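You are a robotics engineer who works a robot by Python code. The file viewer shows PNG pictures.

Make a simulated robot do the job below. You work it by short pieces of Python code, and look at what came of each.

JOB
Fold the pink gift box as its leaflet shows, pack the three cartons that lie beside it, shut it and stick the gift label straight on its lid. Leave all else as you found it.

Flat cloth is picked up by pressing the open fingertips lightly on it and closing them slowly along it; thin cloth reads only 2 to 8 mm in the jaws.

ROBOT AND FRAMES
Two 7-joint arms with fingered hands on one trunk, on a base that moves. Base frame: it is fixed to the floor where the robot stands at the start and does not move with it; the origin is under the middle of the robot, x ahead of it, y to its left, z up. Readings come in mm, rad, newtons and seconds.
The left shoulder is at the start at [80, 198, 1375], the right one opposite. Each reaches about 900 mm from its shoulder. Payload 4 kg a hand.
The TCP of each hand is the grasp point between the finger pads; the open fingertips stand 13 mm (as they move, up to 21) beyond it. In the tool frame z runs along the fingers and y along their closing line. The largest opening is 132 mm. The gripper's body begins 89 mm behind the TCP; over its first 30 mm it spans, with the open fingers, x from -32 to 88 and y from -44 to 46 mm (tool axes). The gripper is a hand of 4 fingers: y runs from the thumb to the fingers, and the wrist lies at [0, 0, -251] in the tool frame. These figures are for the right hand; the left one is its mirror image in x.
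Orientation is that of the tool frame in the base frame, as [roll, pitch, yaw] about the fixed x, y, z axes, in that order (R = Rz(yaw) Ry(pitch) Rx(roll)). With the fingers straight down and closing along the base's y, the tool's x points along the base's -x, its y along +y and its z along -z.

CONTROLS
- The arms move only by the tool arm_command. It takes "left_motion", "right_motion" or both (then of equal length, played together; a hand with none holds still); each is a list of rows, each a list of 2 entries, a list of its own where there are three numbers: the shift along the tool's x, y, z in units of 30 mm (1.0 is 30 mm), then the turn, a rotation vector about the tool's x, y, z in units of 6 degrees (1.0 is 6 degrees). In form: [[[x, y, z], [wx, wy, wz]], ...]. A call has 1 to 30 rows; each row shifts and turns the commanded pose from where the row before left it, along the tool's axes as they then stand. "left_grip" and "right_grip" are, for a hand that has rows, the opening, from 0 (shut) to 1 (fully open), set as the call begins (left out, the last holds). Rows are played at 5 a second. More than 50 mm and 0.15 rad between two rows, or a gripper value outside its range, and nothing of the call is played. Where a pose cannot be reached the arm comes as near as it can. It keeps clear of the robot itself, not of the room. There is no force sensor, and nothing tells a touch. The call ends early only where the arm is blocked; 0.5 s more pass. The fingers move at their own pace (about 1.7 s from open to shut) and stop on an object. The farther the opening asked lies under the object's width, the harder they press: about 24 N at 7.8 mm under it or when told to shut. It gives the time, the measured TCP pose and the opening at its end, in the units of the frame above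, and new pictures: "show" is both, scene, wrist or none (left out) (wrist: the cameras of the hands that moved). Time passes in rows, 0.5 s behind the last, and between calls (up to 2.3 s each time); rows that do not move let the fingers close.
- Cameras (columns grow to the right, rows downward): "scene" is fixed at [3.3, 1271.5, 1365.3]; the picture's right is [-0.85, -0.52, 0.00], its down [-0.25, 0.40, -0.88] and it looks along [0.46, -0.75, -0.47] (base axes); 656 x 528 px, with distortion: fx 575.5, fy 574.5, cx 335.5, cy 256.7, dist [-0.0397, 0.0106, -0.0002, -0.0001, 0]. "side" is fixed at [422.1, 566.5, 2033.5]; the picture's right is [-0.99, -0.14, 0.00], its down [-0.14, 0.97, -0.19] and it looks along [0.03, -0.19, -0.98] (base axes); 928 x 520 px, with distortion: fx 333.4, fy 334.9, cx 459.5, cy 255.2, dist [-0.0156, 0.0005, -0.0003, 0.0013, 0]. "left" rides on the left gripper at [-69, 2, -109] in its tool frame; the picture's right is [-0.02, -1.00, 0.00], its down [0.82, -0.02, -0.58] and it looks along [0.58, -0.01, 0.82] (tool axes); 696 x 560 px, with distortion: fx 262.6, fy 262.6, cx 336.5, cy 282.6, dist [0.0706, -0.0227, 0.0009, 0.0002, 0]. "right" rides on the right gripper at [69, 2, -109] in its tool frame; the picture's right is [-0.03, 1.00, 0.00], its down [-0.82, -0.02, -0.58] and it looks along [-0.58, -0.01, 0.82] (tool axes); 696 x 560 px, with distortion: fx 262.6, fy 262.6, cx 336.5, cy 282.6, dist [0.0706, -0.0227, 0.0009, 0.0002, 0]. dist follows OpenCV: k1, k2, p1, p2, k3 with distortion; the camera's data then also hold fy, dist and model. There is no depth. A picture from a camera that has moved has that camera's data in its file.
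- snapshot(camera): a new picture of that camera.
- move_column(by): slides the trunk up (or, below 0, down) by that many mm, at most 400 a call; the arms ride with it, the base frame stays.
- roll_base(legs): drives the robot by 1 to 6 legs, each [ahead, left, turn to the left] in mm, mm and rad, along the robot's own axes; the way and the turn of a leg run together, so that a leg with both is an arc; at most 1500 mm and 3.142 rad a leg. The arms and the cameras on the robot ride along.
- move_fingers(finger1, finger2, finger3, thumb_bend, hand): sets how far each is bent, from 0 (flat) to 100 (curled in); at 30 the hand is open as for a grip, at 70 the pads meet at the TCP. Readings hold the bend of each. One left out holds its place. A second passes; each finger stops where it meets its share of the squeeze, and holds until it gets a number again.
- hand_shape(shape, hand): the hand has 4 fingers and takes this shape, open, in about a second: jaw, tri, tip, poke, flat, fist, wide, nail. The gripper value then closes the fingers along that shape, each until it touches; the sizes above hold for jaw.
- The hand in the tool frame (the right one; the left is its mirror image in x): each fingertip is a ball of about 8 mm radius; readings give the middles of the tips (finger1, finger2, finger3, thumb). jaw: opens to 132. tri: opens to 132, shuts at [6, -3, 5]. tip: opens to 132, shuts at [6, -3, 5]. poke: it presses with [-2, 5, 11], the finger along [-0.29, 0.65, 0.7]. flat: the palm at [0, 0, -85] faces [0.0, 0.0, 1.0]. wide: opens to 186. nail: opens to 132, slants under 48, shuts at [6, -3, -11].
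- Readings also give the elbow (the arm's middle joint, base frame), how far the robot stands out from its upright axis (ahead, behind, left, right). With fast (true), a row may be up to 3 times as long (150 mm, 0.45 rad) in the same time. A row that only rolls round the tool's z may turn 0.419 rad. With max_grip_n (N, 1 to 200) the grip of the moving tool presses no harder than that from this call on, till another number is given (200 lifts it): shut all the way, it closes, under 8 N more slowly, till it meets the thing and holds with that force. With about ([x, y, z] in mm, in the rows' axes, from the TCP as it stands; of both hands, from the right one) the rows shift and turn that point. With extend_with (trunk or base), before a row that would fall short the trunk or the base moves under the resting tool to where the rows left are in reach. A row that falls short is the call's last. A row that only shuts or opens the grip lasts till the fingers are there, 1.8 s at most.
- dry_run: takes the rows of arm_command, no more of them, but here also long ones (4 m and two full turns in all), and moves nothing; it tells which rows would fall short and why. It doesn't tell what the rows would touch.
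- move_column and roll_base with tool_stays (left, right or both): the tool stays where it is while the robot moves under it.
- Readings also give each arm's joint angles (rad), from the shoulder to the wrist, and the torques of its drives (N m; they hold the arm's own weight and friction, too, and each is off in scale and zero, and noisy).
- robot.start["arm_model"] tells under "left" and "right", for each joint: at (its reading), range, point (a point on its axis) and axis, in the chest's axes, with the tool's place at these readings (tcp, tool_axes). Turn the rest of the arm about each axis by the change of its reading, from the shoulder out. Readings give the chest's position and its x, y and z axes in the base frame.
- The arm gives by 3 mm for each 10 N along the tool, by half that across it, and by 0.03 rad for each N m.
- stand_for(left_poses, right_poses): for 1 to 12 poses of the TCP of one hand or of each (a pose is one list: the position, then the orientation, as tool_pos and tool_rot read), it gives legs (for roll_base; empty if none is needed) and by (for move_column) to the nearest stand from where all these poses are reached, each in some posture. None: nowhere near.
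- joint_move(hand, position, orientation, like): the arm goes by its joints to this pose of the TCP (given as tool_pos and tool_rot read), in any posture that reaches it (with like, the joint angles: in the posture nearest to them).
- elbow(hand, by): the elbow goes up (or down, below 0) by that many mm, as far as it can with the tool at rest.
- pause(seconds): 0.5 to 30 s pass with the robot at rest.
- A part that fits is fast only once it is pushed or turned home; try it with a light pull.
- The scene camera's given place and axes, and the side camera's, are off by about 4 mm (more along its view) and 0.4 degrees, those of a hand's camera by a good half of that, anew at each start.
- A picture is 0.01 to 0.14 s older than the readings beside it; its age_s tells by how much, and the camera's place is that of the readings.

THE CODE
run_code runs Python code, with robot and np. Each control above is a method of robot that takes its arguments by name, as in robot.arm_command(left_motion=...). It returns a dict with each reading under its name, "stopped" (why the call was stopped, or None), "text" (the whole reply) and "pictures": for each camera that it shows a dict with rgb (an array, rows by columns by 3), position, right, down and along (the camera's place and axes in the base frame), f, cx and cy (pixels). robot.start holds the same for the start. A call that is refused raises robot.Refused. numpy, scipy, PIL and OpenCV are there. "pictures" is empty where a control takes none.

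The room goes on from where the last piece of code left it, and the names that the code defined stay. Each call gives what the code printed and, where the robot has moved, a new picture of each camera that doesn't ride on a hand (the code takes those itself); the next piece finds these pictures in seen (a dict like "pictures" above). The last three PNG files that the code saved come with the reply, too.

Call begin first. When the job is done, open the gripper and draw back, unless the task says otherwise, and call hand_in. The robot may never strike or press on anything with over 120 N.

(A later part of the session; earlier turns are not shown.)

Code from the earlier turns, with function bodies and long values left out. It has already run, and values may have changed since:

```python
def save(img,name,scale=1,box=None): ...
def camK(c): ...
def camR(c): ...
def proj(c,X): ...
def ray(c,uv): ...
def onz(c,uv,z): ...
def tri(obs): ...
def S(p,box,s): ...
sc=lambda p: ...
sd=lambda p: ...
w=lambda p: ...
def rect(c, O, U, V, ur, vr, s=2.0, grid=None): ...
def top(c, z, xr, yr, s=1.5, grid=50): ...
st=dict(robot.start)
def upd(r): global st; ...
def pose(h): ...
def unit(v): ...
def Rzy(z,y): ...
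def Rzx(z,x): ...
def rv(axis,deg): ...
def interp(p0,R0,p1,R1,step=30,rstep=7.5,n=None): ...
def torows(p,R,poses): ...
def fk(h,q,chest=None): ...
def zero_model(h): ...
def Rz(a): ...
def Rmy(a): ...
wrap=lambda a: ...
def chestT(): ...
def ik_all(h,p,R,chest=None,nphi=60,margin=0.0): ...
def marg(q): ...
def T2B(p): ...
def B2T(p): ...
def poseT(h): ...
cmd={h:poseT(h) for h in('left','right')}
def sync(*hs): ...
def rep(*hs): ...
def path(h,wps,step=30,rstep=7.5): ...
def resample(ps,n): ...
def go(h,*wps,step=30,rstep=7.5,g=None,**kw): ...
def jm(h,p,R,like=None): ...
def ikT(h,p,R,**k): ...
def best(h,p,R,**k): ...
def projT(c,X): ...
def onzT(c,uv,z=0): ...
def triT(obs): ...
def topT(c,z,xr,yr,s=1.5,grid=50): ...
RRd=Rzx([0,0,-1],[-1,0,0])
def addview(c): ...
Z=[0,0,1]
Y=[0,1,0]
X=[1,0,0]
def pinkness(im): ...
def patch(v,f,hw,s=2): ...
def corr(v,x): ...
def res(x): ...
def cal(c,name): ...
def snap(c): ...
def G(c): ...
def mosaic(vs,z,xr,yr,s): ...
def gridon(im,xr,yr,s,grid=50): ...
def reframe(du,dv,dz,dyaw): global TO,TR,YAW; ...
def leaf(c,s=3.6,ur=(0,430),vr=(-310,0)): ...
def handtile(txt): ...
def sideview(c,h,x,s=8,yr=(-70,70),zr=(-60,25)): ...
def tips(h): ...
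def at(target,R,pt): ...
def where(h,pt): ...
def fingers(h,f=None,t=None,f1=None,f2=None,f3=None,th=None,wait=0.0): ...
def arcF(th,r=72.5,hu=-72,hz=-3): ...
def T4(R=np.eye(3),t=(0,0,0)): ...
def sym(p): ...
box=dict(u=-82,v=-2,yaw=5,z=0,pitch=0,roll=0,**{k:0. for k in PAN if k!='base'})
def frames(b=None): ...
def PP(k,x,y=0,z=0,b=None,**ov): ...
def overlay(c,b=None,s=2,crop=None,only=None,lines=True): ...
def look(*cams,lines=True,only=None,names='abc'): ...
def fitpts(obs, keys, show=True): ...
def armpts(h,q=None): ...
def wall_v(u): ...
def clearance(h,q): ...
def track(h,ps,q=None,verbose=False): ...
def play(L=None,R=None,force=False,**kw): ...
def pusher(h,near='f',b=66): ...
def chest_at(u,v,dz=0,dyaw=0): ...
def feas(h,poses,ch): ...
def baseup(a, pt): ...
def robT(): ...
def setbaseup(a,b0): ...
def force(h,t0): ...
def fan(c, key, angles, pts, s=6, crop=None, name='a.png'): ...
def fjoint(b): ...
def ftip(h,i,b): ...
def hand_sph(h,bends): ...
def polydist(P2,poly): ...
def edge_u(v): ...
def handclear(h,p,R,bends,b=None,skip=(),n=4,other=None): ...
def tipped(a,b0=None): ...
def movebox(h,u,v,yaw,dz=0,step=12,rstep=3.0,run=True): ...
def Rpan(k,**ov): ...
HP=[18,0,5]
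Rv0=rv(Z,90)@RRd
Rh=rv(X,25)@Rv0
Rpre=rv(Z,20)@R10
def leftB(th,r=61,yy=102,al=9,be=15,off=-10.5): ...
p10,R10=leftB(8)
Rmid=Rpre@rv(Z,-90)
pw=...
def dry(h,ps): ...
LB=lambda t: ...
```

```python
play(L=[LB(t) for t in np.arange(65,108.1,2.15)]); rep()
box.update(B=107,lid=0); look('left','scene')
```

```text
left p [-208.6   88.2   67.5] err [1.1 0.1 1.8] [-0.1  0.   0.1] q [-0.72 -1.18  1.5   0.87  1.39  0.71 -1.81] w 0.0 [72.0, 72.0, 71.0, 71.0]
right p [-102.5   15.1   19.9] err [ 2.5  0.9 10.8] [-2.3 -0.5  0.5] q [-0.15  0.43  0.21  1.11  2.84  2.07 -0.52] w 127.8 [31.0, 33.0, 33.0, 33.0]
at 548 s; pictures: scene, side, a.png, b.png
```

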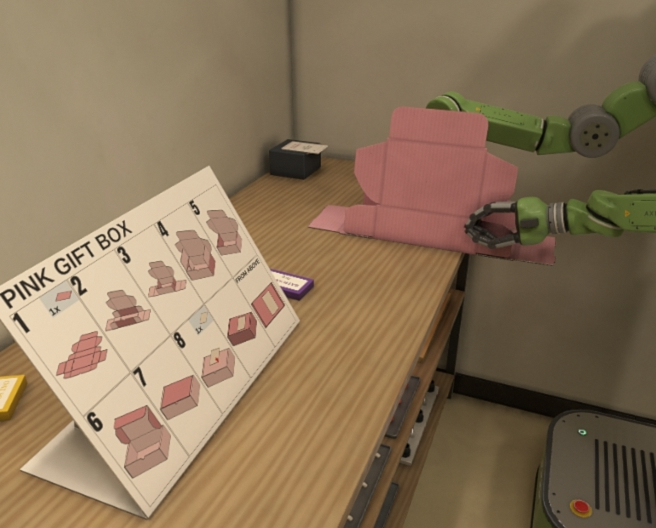

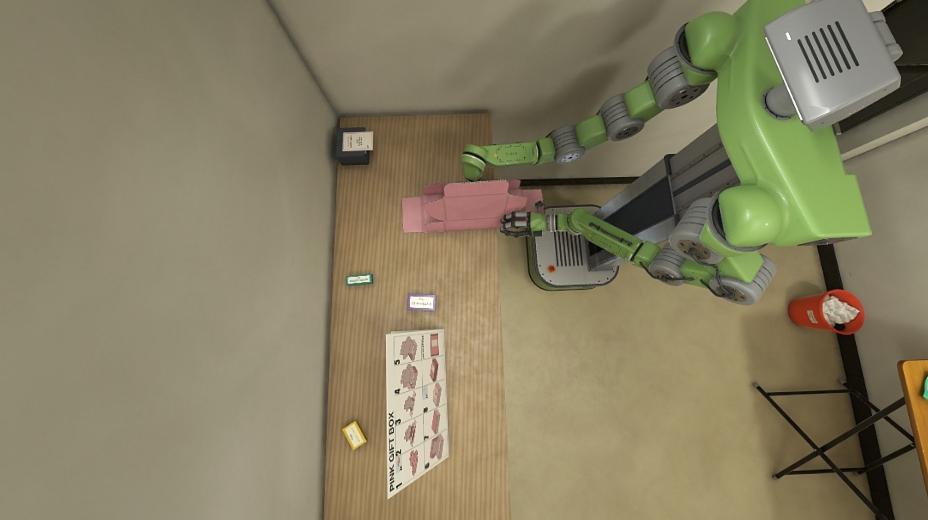

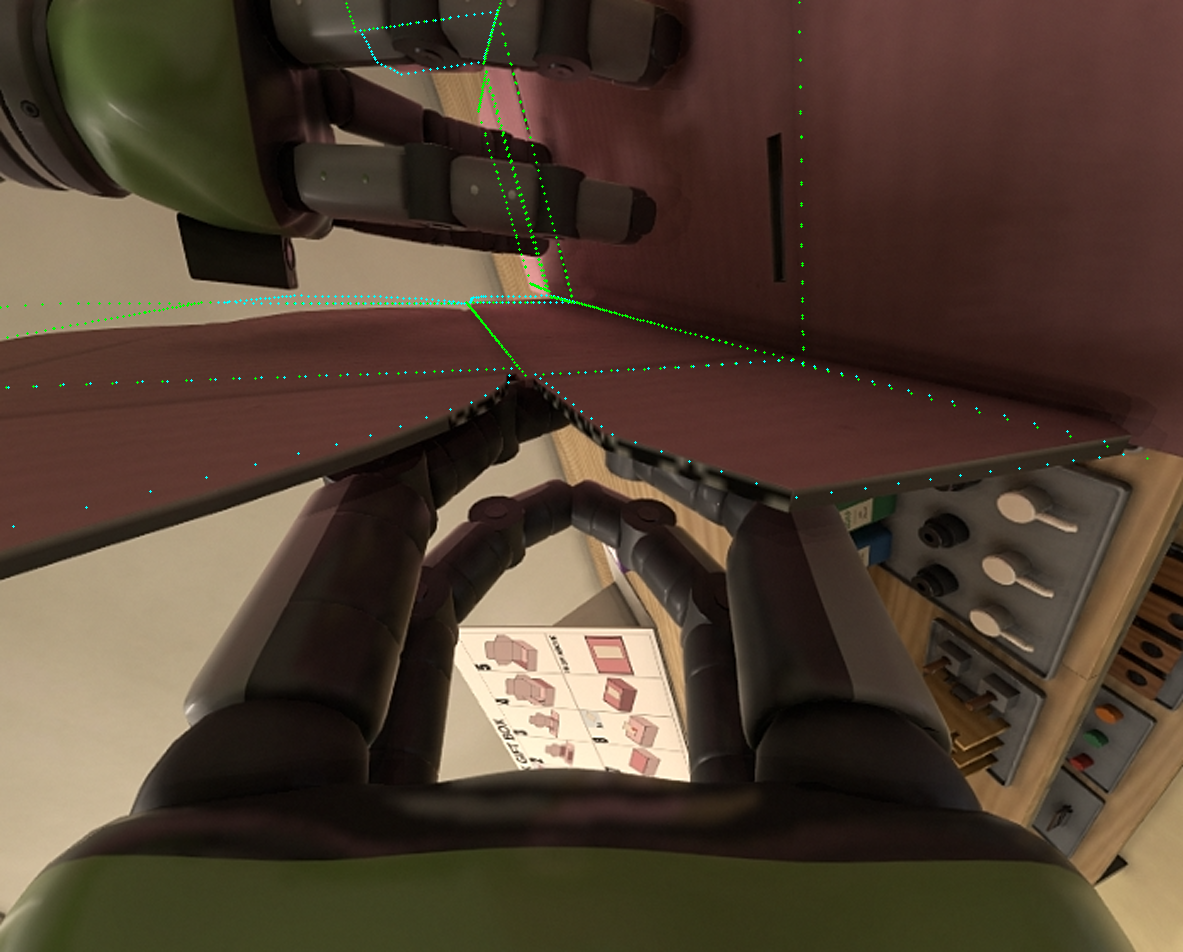

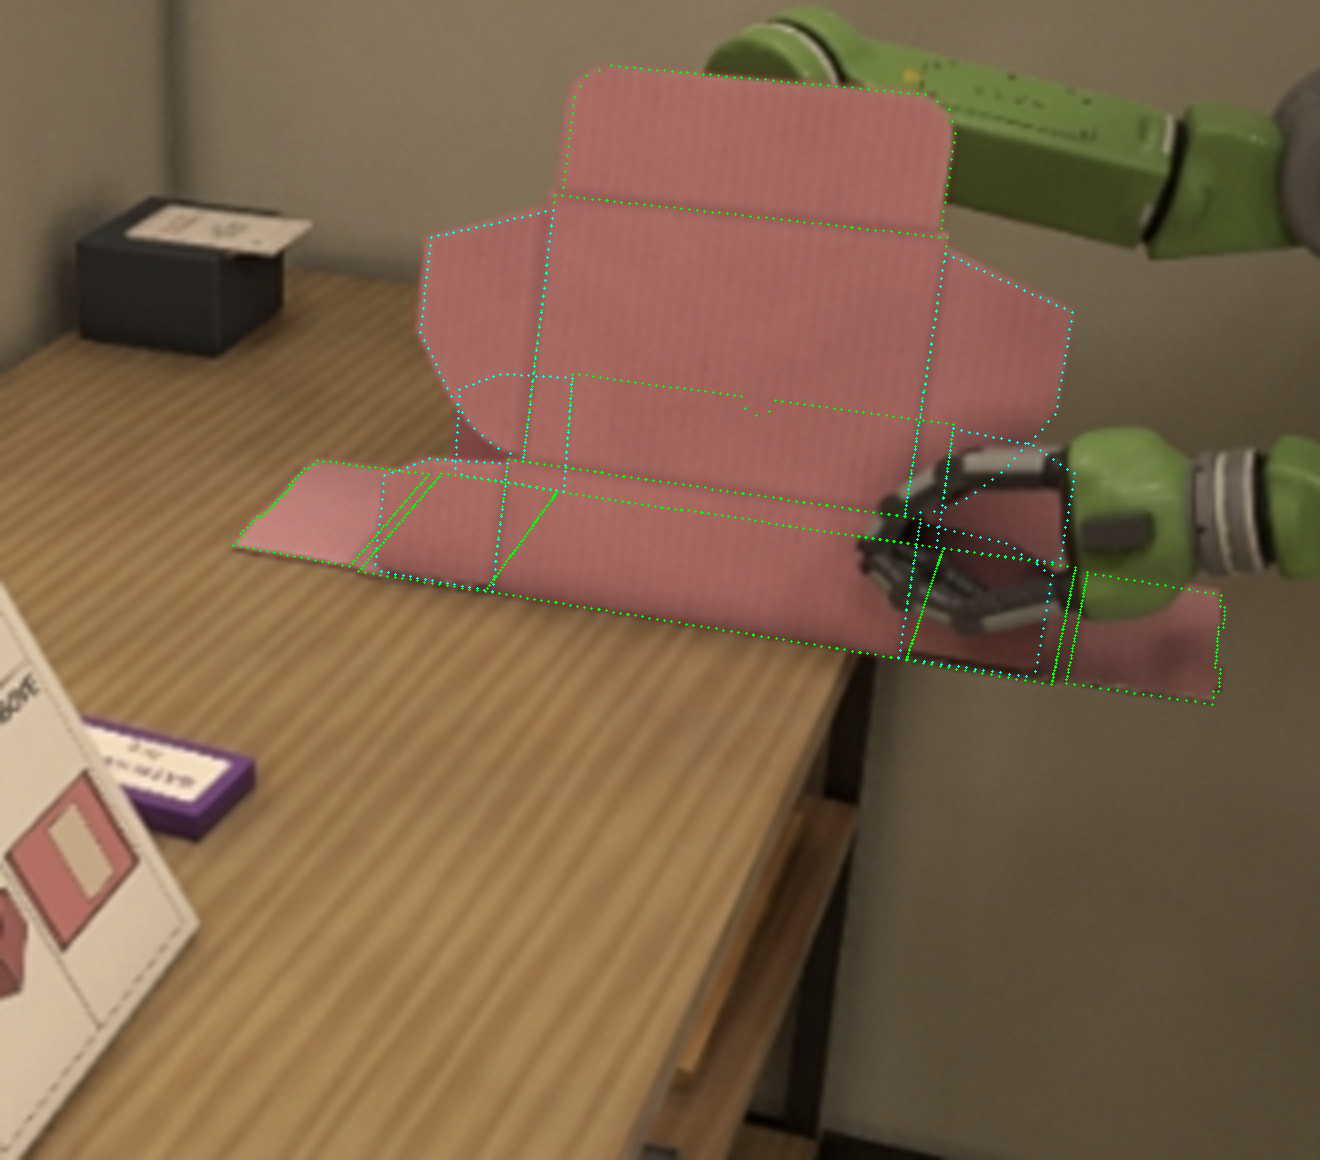

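```python
play(L=[LB(t) for t in (109.5,111,112)]); upd(robot.pause(seconds=20)); upd(robot.pause(seconds=20))
play(L=[LB(t) for t in np.arange(110,73,-2.5)]); rep()
box.update(B=88,lid=0); look('left','side')
```

```text
left p [-209.9  121.4   49.1] err [-0.2 -0.9 -0.7] [-0.3 -0.1 -0. ] q [-0.39 -0.89  0.75  1.42  1.01  0.2  -0.76] w 0.0 [72.0, 72.0, 71.0, 71.0]
right p [-102.5   15.    19.8] err [ 2.5  0.8 10.7] [-2.3 -0.4  0.4] q [-0.15  0.43  0.21  1.11  2.84  2.07 -0.52] w 128.2 [31.0, 33.0, 33.0, 33.0]
at 593 s; pictures: scene, side, a.png, b.png
```

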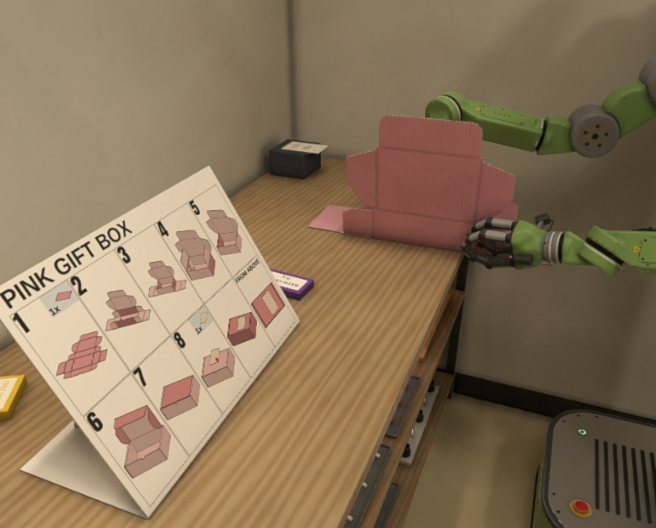

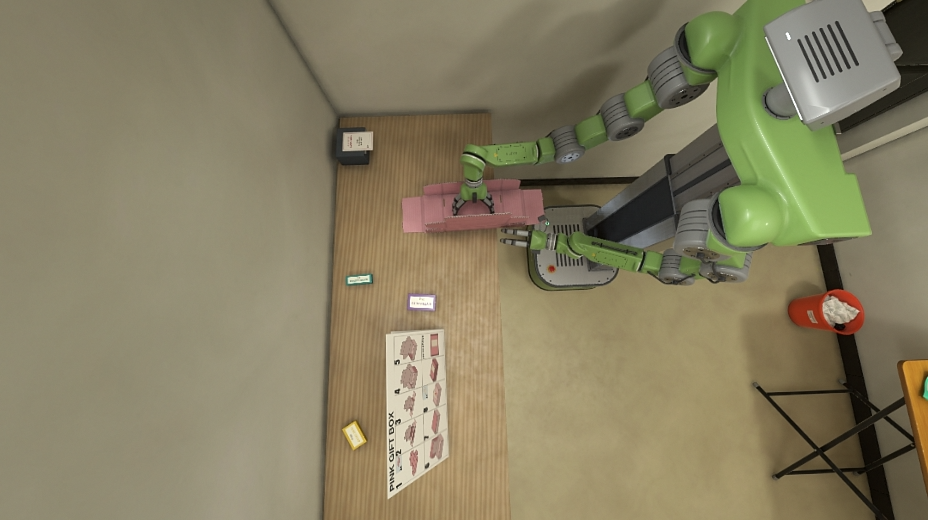

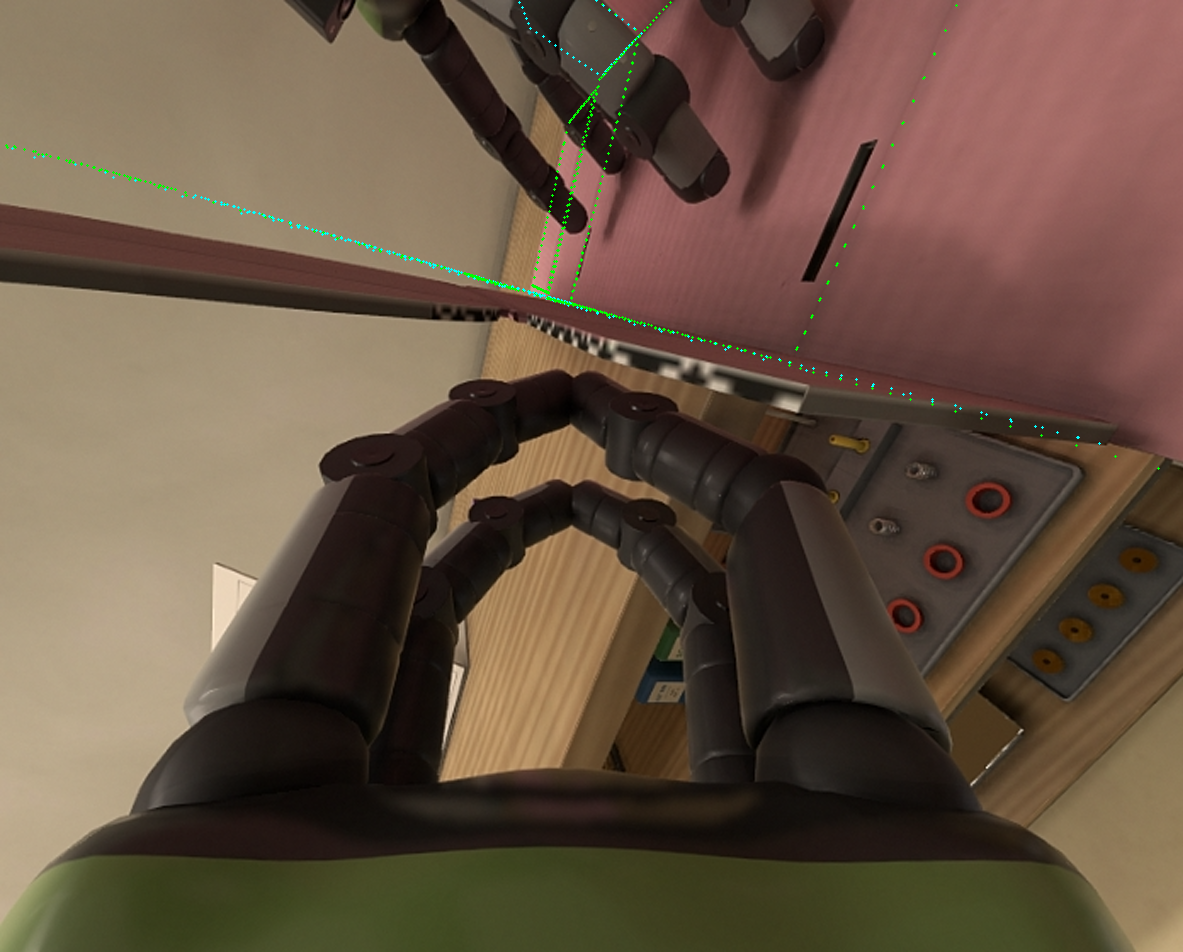

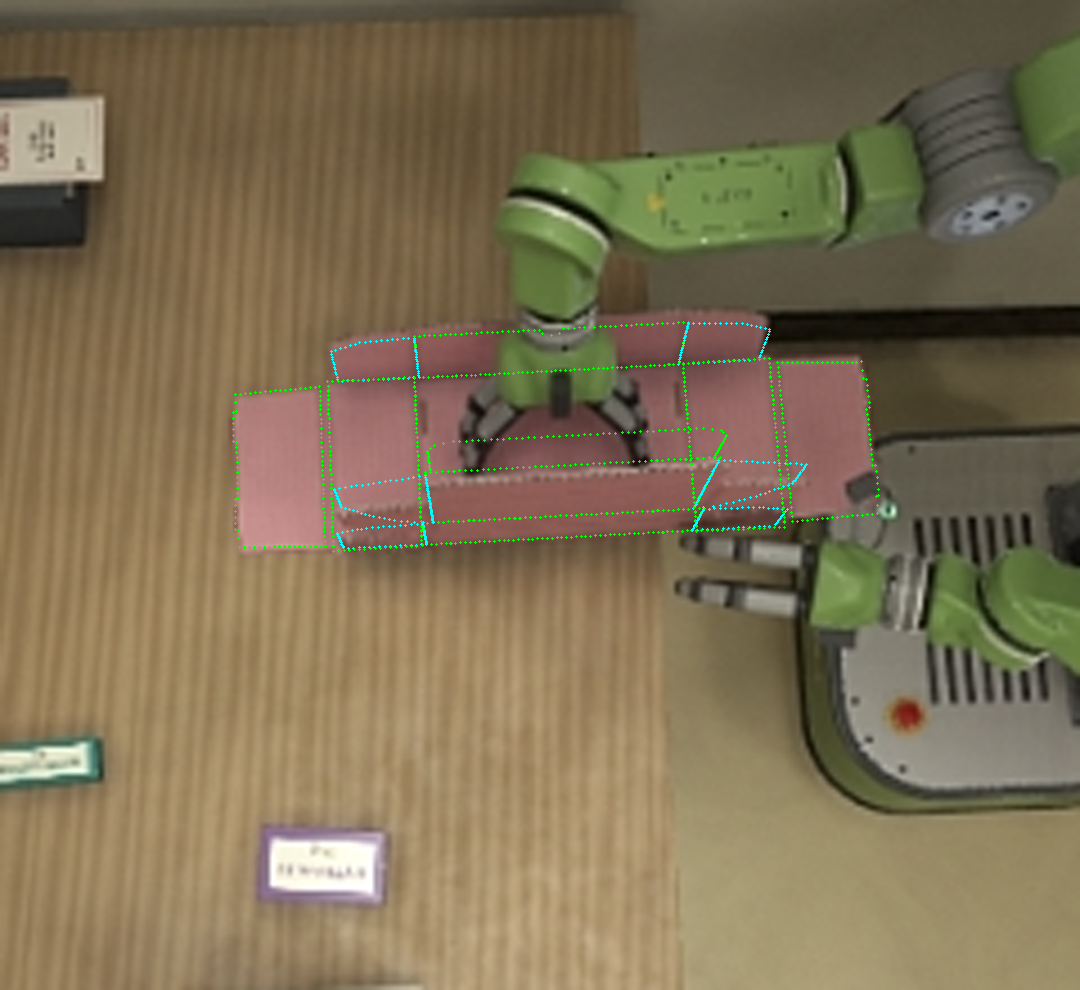

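```python
play(L=[LB(t) for t in np.arange(77,117.1,2.5)]); rep('left'); upd(robot.pause(seconds=30)); 
box.update(B=115); look('left',names='c')
play(L=[LB(t) for t in np.arange(115,76,-2.5)]); rep()
box.update(B=88,lid=-1); look('left','side')
```

```text
left p [-210.1   78.8   65.1] err [-0.3  1.1 -1.3] [-0.2 -0.2 -0.1] q [-0.79 -1.15  1.56  0.78  1.4   0.84 -2.01] w 0.0 [72.0, 72.0, 71.0, 71.0]
left p [-210.1  119.8   52.4] err [-0.4 -0.3  0.7] [ 0.2  0.  -0.1] q [-0.41 -0.96  0.89  1.34  1.09  0.24 -0.9 ] w 0.0 [72.0, 72.0, 71.0, 71.0]
right p [-102.4   14.9   19.7] err [ 2.6  0.7 10.6] [-2.3 -0.4  0.4] q [-0.15  0.43  0.21  1.11  2.84  2.07 -0.52] w 128.8 [31.0, 33.0, 33.0, 33.0]
at 631 s; pictures: scene, side, c.png, a.png, b.png
```

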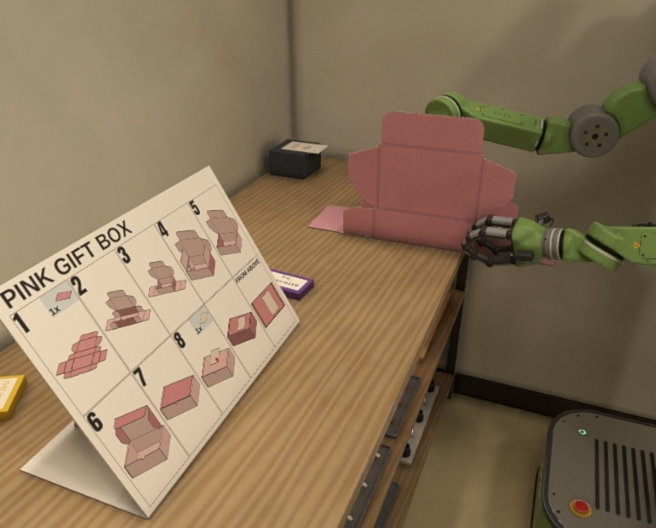

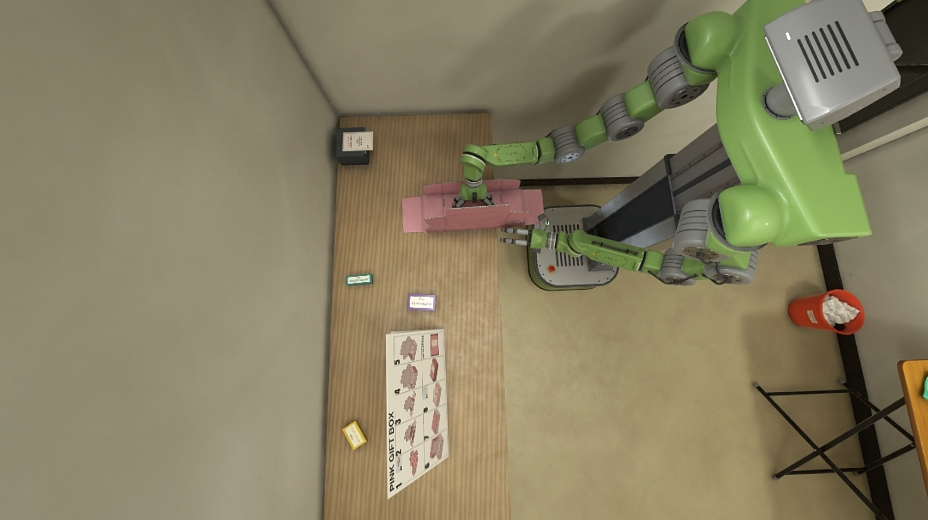

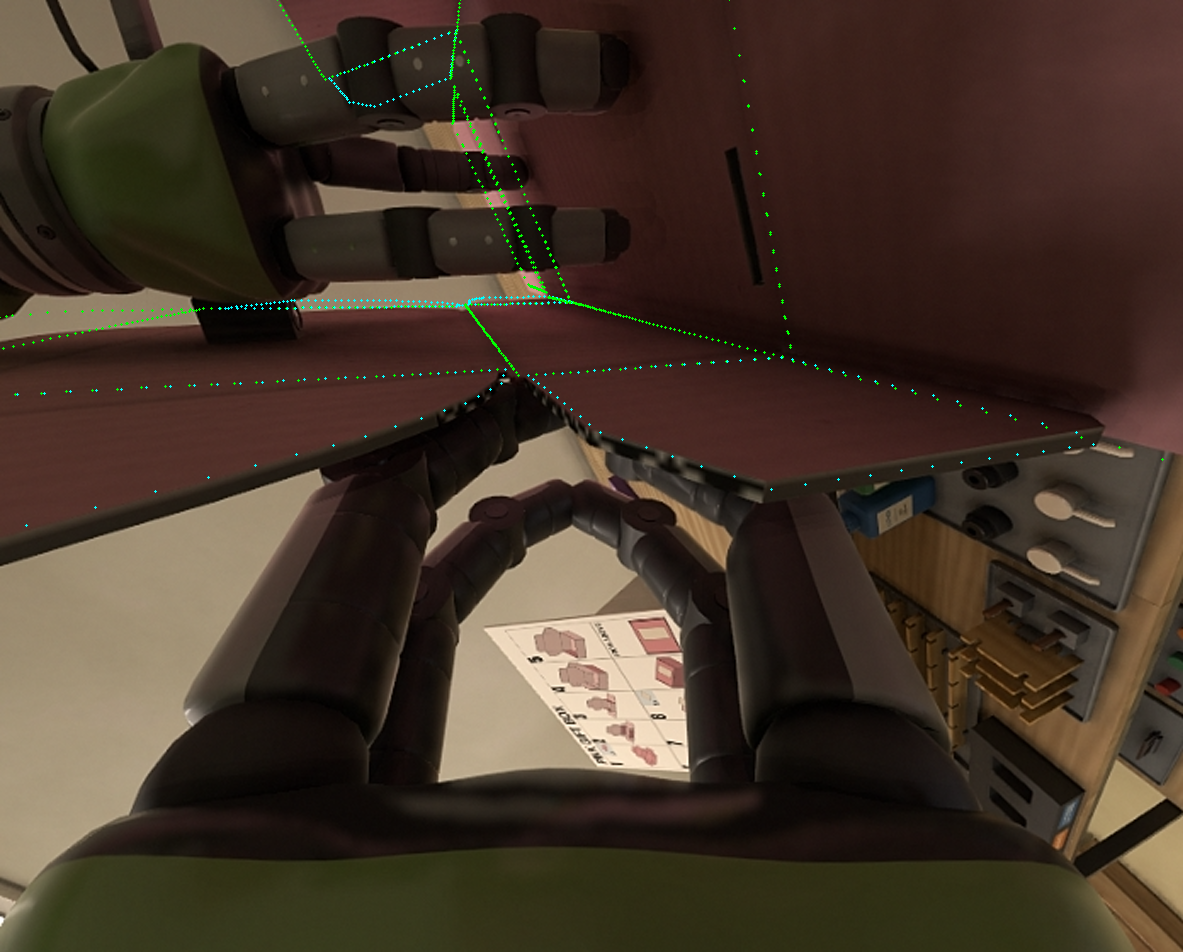

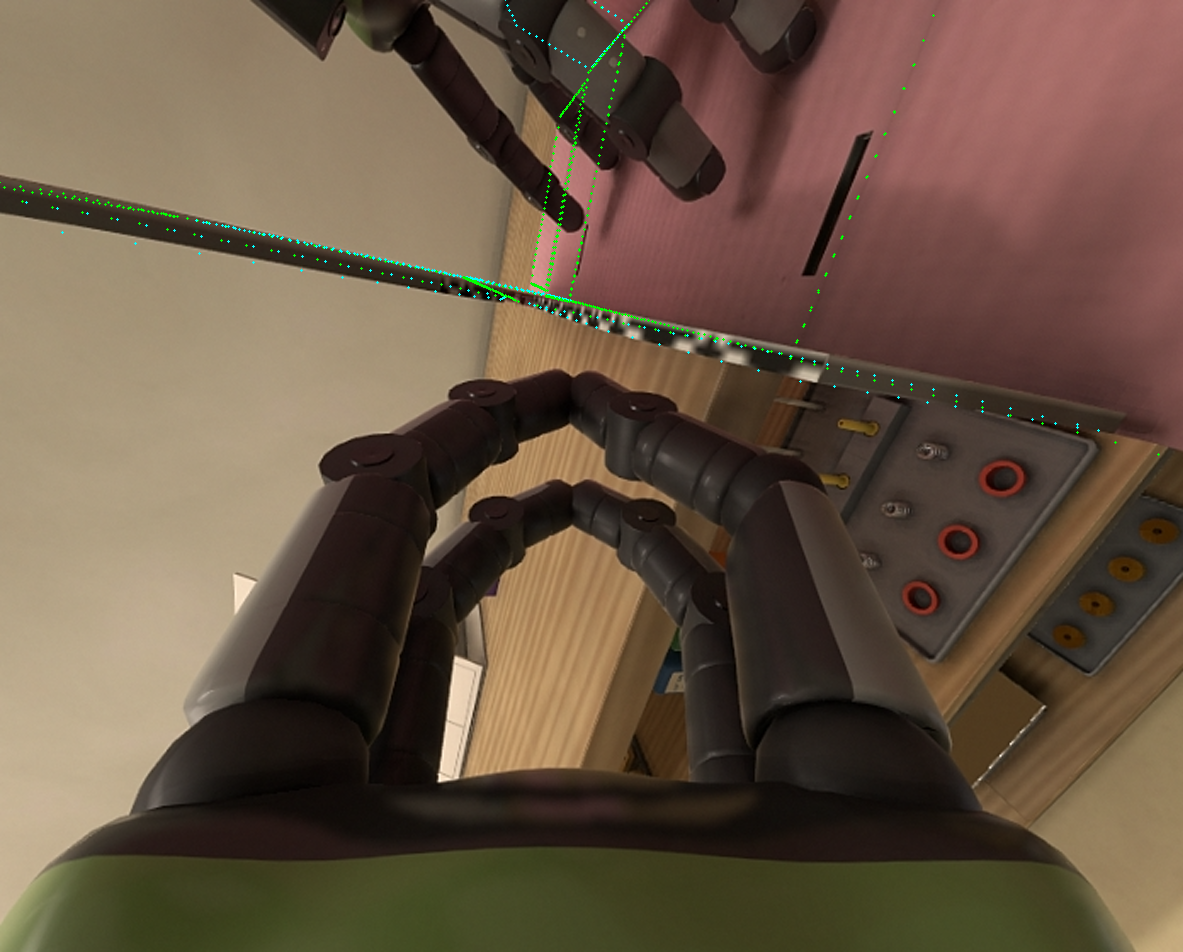

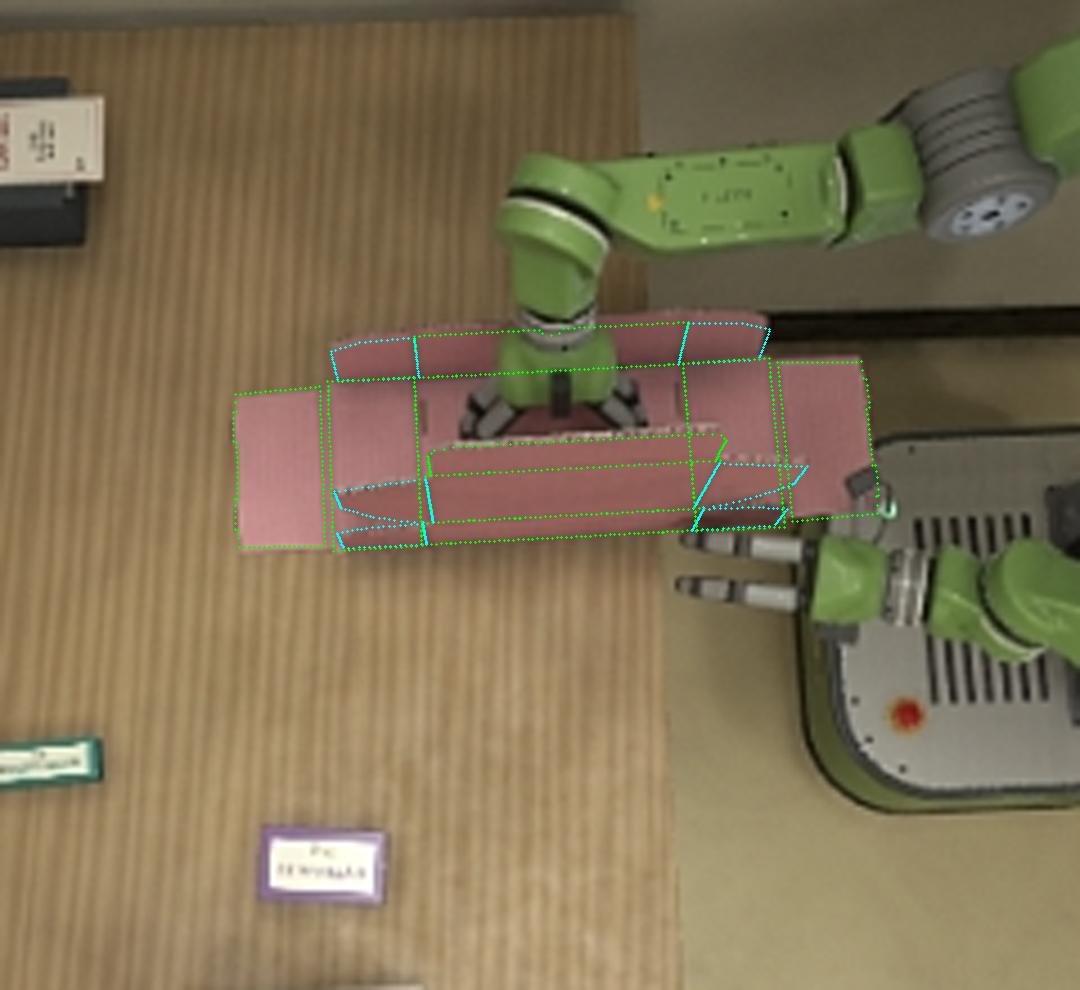

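```python
box.update(B=89,lid=-1)
p,R=cmd['left']
pw=[(p+[-10,40,0],None),([-200,200,110],leftB(30)[1]),([-100,300,170],rv(Z,15)@leftB(10)[1]),([-150,480,170],rv(Z,35)@leftB(10)[1])]
print([handclear('left',p,R,[70]*4,n=1)[0] for p,R in path('left',pw,step=30,rstep=20)])
ok=dry('left',path('left',pw,step=100,rstep=30))
go('right',at([-105,0,14],Rh,HP),step=4); go('right',at([-105,-15,45],rv(X,10)@Rv0,HP),step=10); go('right',at([-105,-30,120],Rv0,HP),step=15)
look('right','side')
```

```text
[(30, 'eBL', 'f3l1'), (41, 'table', 'tip2'), (51, 'table', 'f2l2'), (63, 'table', 'f2l2'), (78, 'dL', 'f3l1'), (85, 'table', 'f2l1'), (92, 'table', 'f2l1'), (99, 'table', 'f2l0'), (109, 'table', 'f2l0'), (110, 'table', 'brk'), (113, 'table', 'brk'), (115, 'table', 'brk'), (118, 'table', 'brk'), (120, 'table', 'brk'), (123, 'table', 'brk'), (126, 'table', 'brk'), (129, 'table', 'palm'), (131, 'table', 'palm')]
left hand would fall short: row 3, 4, 5, 6, 7 (row 3: the arm would meet the robot's body; short by 30.0 mm and 0.332 rad; another posture of the arm reaches the last pose; with extend_with the robot looks for a place from which the rows are in reach)
at 635 s; pictures: scene, side, a.png, b.png
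```

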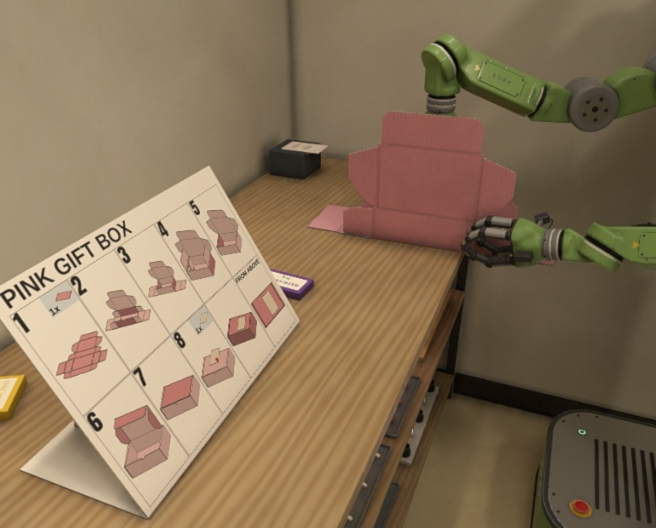

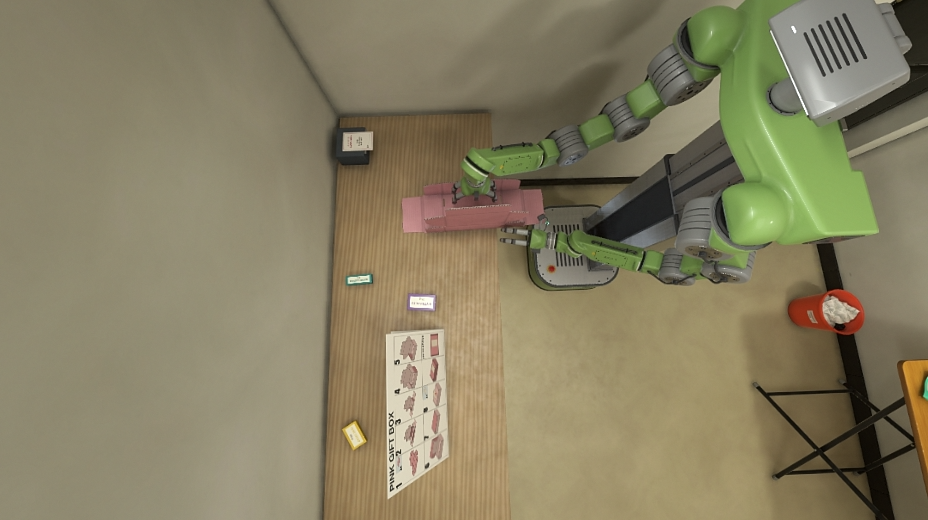

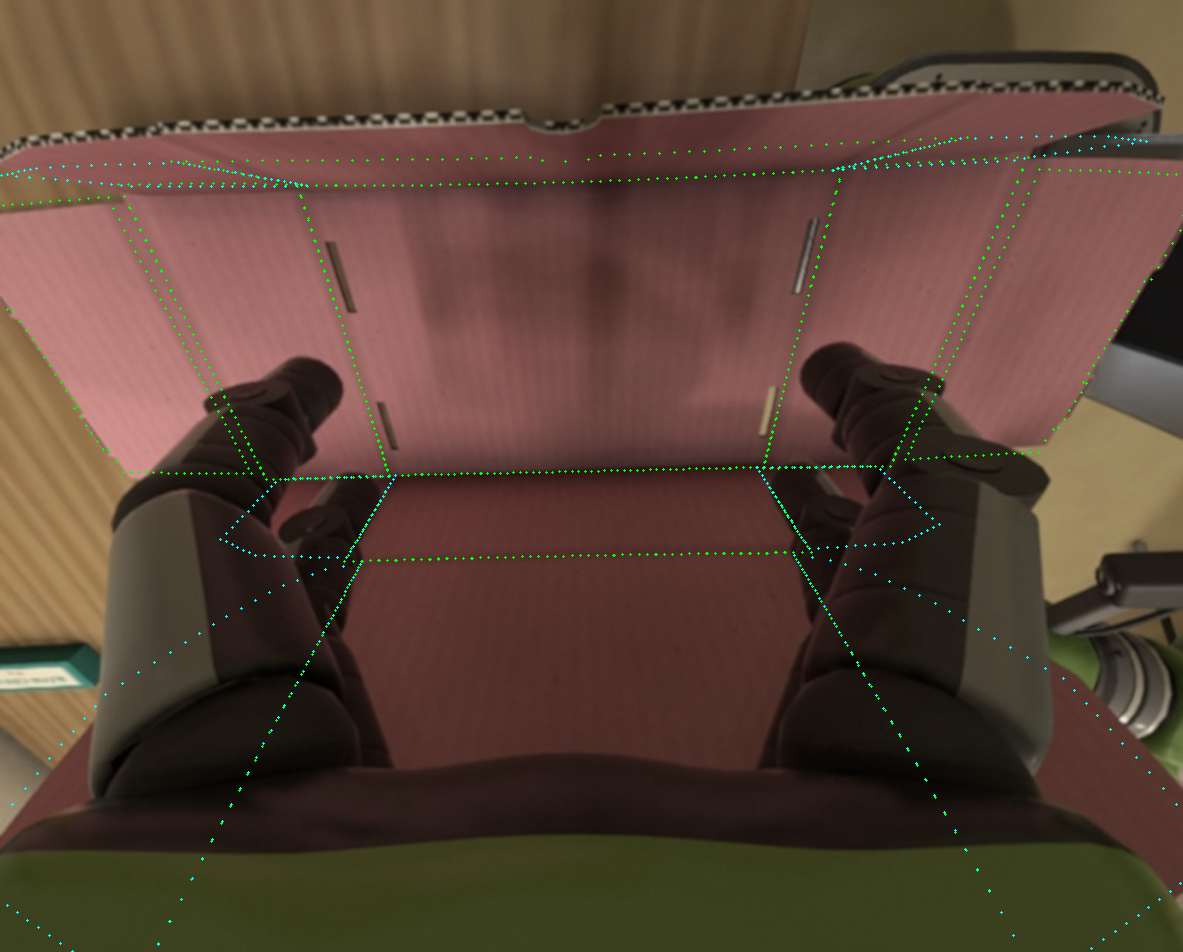

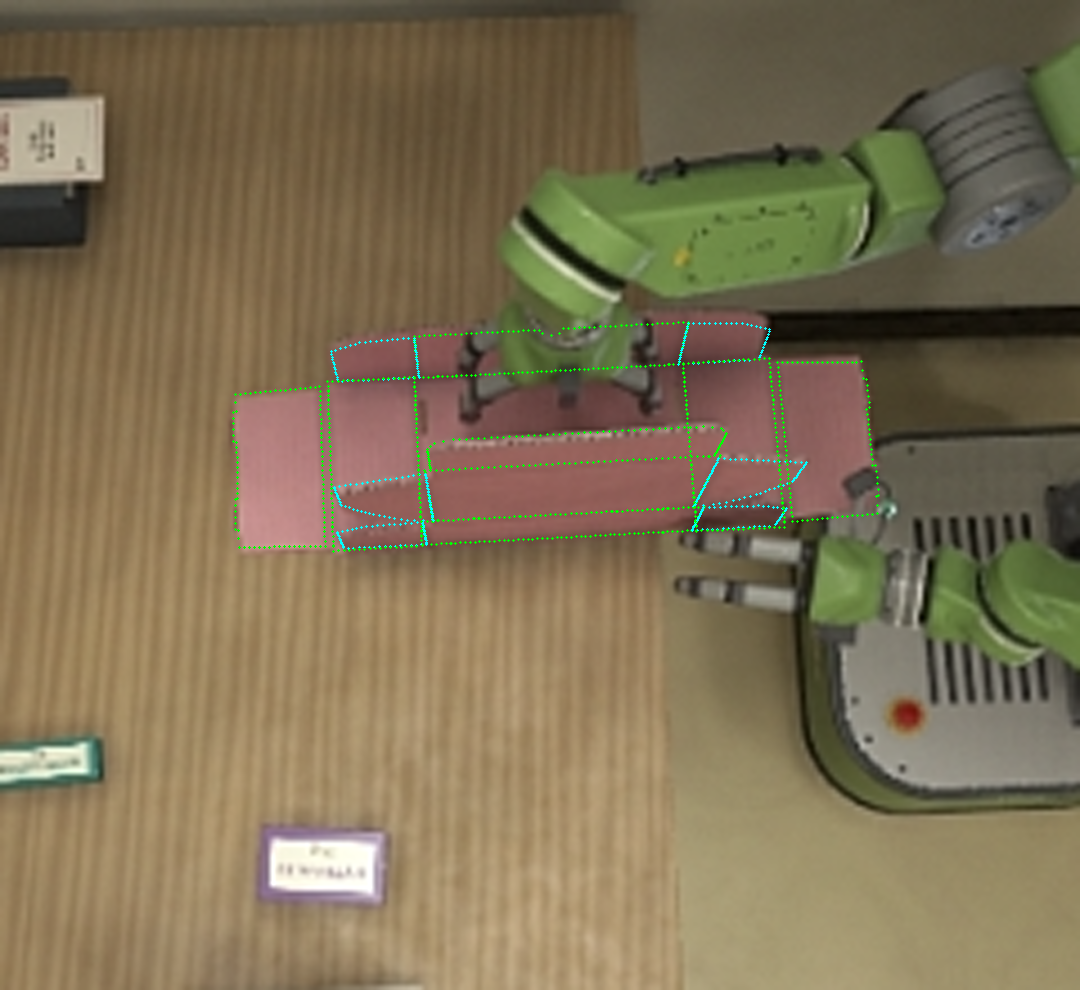

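```python
box.update(F=77,lid=0)
p,R=cmd['left']
for pw in ([(p+[0,45,25],None),([-110,185,120],None),([-70,260,170],rv(Y,25)@R),([-130,460,170],rv(Z,30)@rv(Y,45)@R)],):
    print([handclear('left',p,R,[70]*4,n=1)[0] for p,R in path('left',pw,step=30,rstep=20)])
    if dry('left',path('left',pw,step=60,rstep=20)): go('left',*pw,step=20); rep('left'); print(cmd['left'][1])
```

```text
[(33, 'B', 'f3l2'), (51, 'dL', 'cam'), (36, 'dL', 'cam'), (32, 'dL', 'cam'), (37, 'dL', 'cam'), (42, 'dL', 'cam'), (60, 'dL', 'cam'), (79, 'dL', 'cam'), (97, 'tuck', 'cam'), (115, 'tuck', 'cam'), (138, 'tuck', 'cam'), (148, 'table', 'f2l2'), (149, 'table', 'f2l2'), (149, 'table', 'f2l2'), (150, 'table', 'tip2'), (150, 'table', 'tip2'), (151, 'table', 'tip2')]
every row is in reach
left p [-129.   458.2  169.8] err [ 1.  -1.8 -0.2] [-0.3  0.3 -0.4] q [ 0.56 -0.22  0.99  1.38  0.88 -1.94  0.83] w 0.0 [72.0, 72.0, 71.0, 71.0]
[[-0.53  0.63  0.56]
 [ 0.79  0.61  0.06]
 [-0.3   0.48 -0.82]]
at 641 s; pictures: scene, side
```

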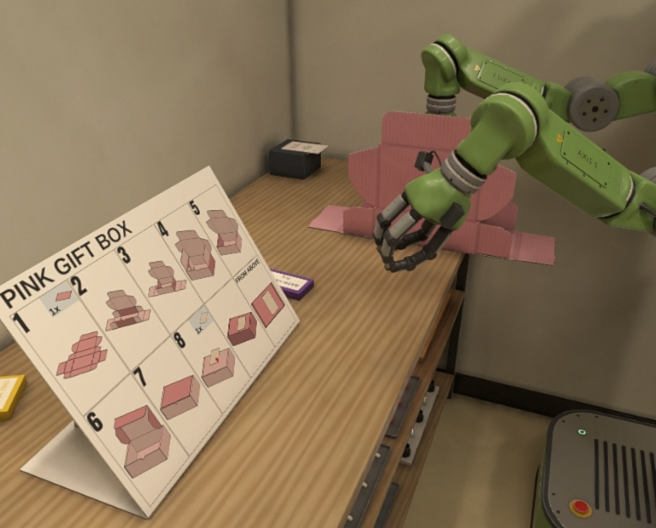

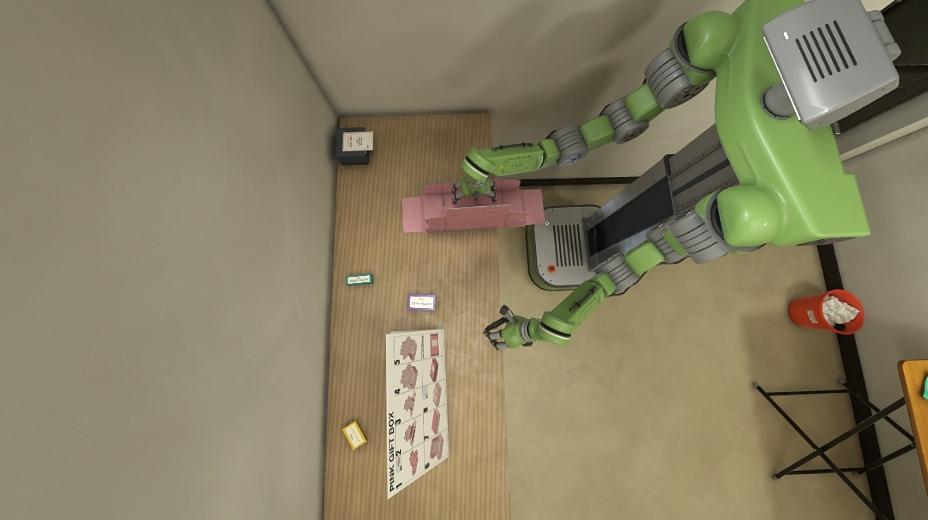

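```python
upd(robot.hand_shape(shape='jaw',hand='right'))
Rg=rv(Z,box['yaw'])@rv(Y,-8)@rv(Z,90)@RRd
pg=PP('F',54,40,0)
go('right',(pg+[0,0,65],Rg),g=0.35,step=15); go('right',(pg,Rg),step=10)
play(R=[cmd['right']]*2,rg=0.0,max_grip_n=20); play(R=[cmd['right']]*4); print(st['right_width'])
ps=movebox('right',-140,130,0,run=False); print(track('right',ps)[0]); dry('right',ps[2::3])
movebox('right',-140,130,0); rep('right')
SC=(280,70,560,350); SD=(370,130,580,340)
look('scene','side','right')
```

```text
0.3
{'side': 141, 'back': 442, 'table': 188, 'leaf': 459}
every row is in reach
right p [-225.5   92.    50.2] err [ 1.   2.  -2.4] [-1.8 -0.3  0.3] q [-0.65 -0.06  0.7   1.24  2.23  2.23 -0.2 ] w 0.4 [71.0, 71.0, 71.0, 71.0]
at 656 s; pictures: scene, side, a.png, b.png, c.png
```

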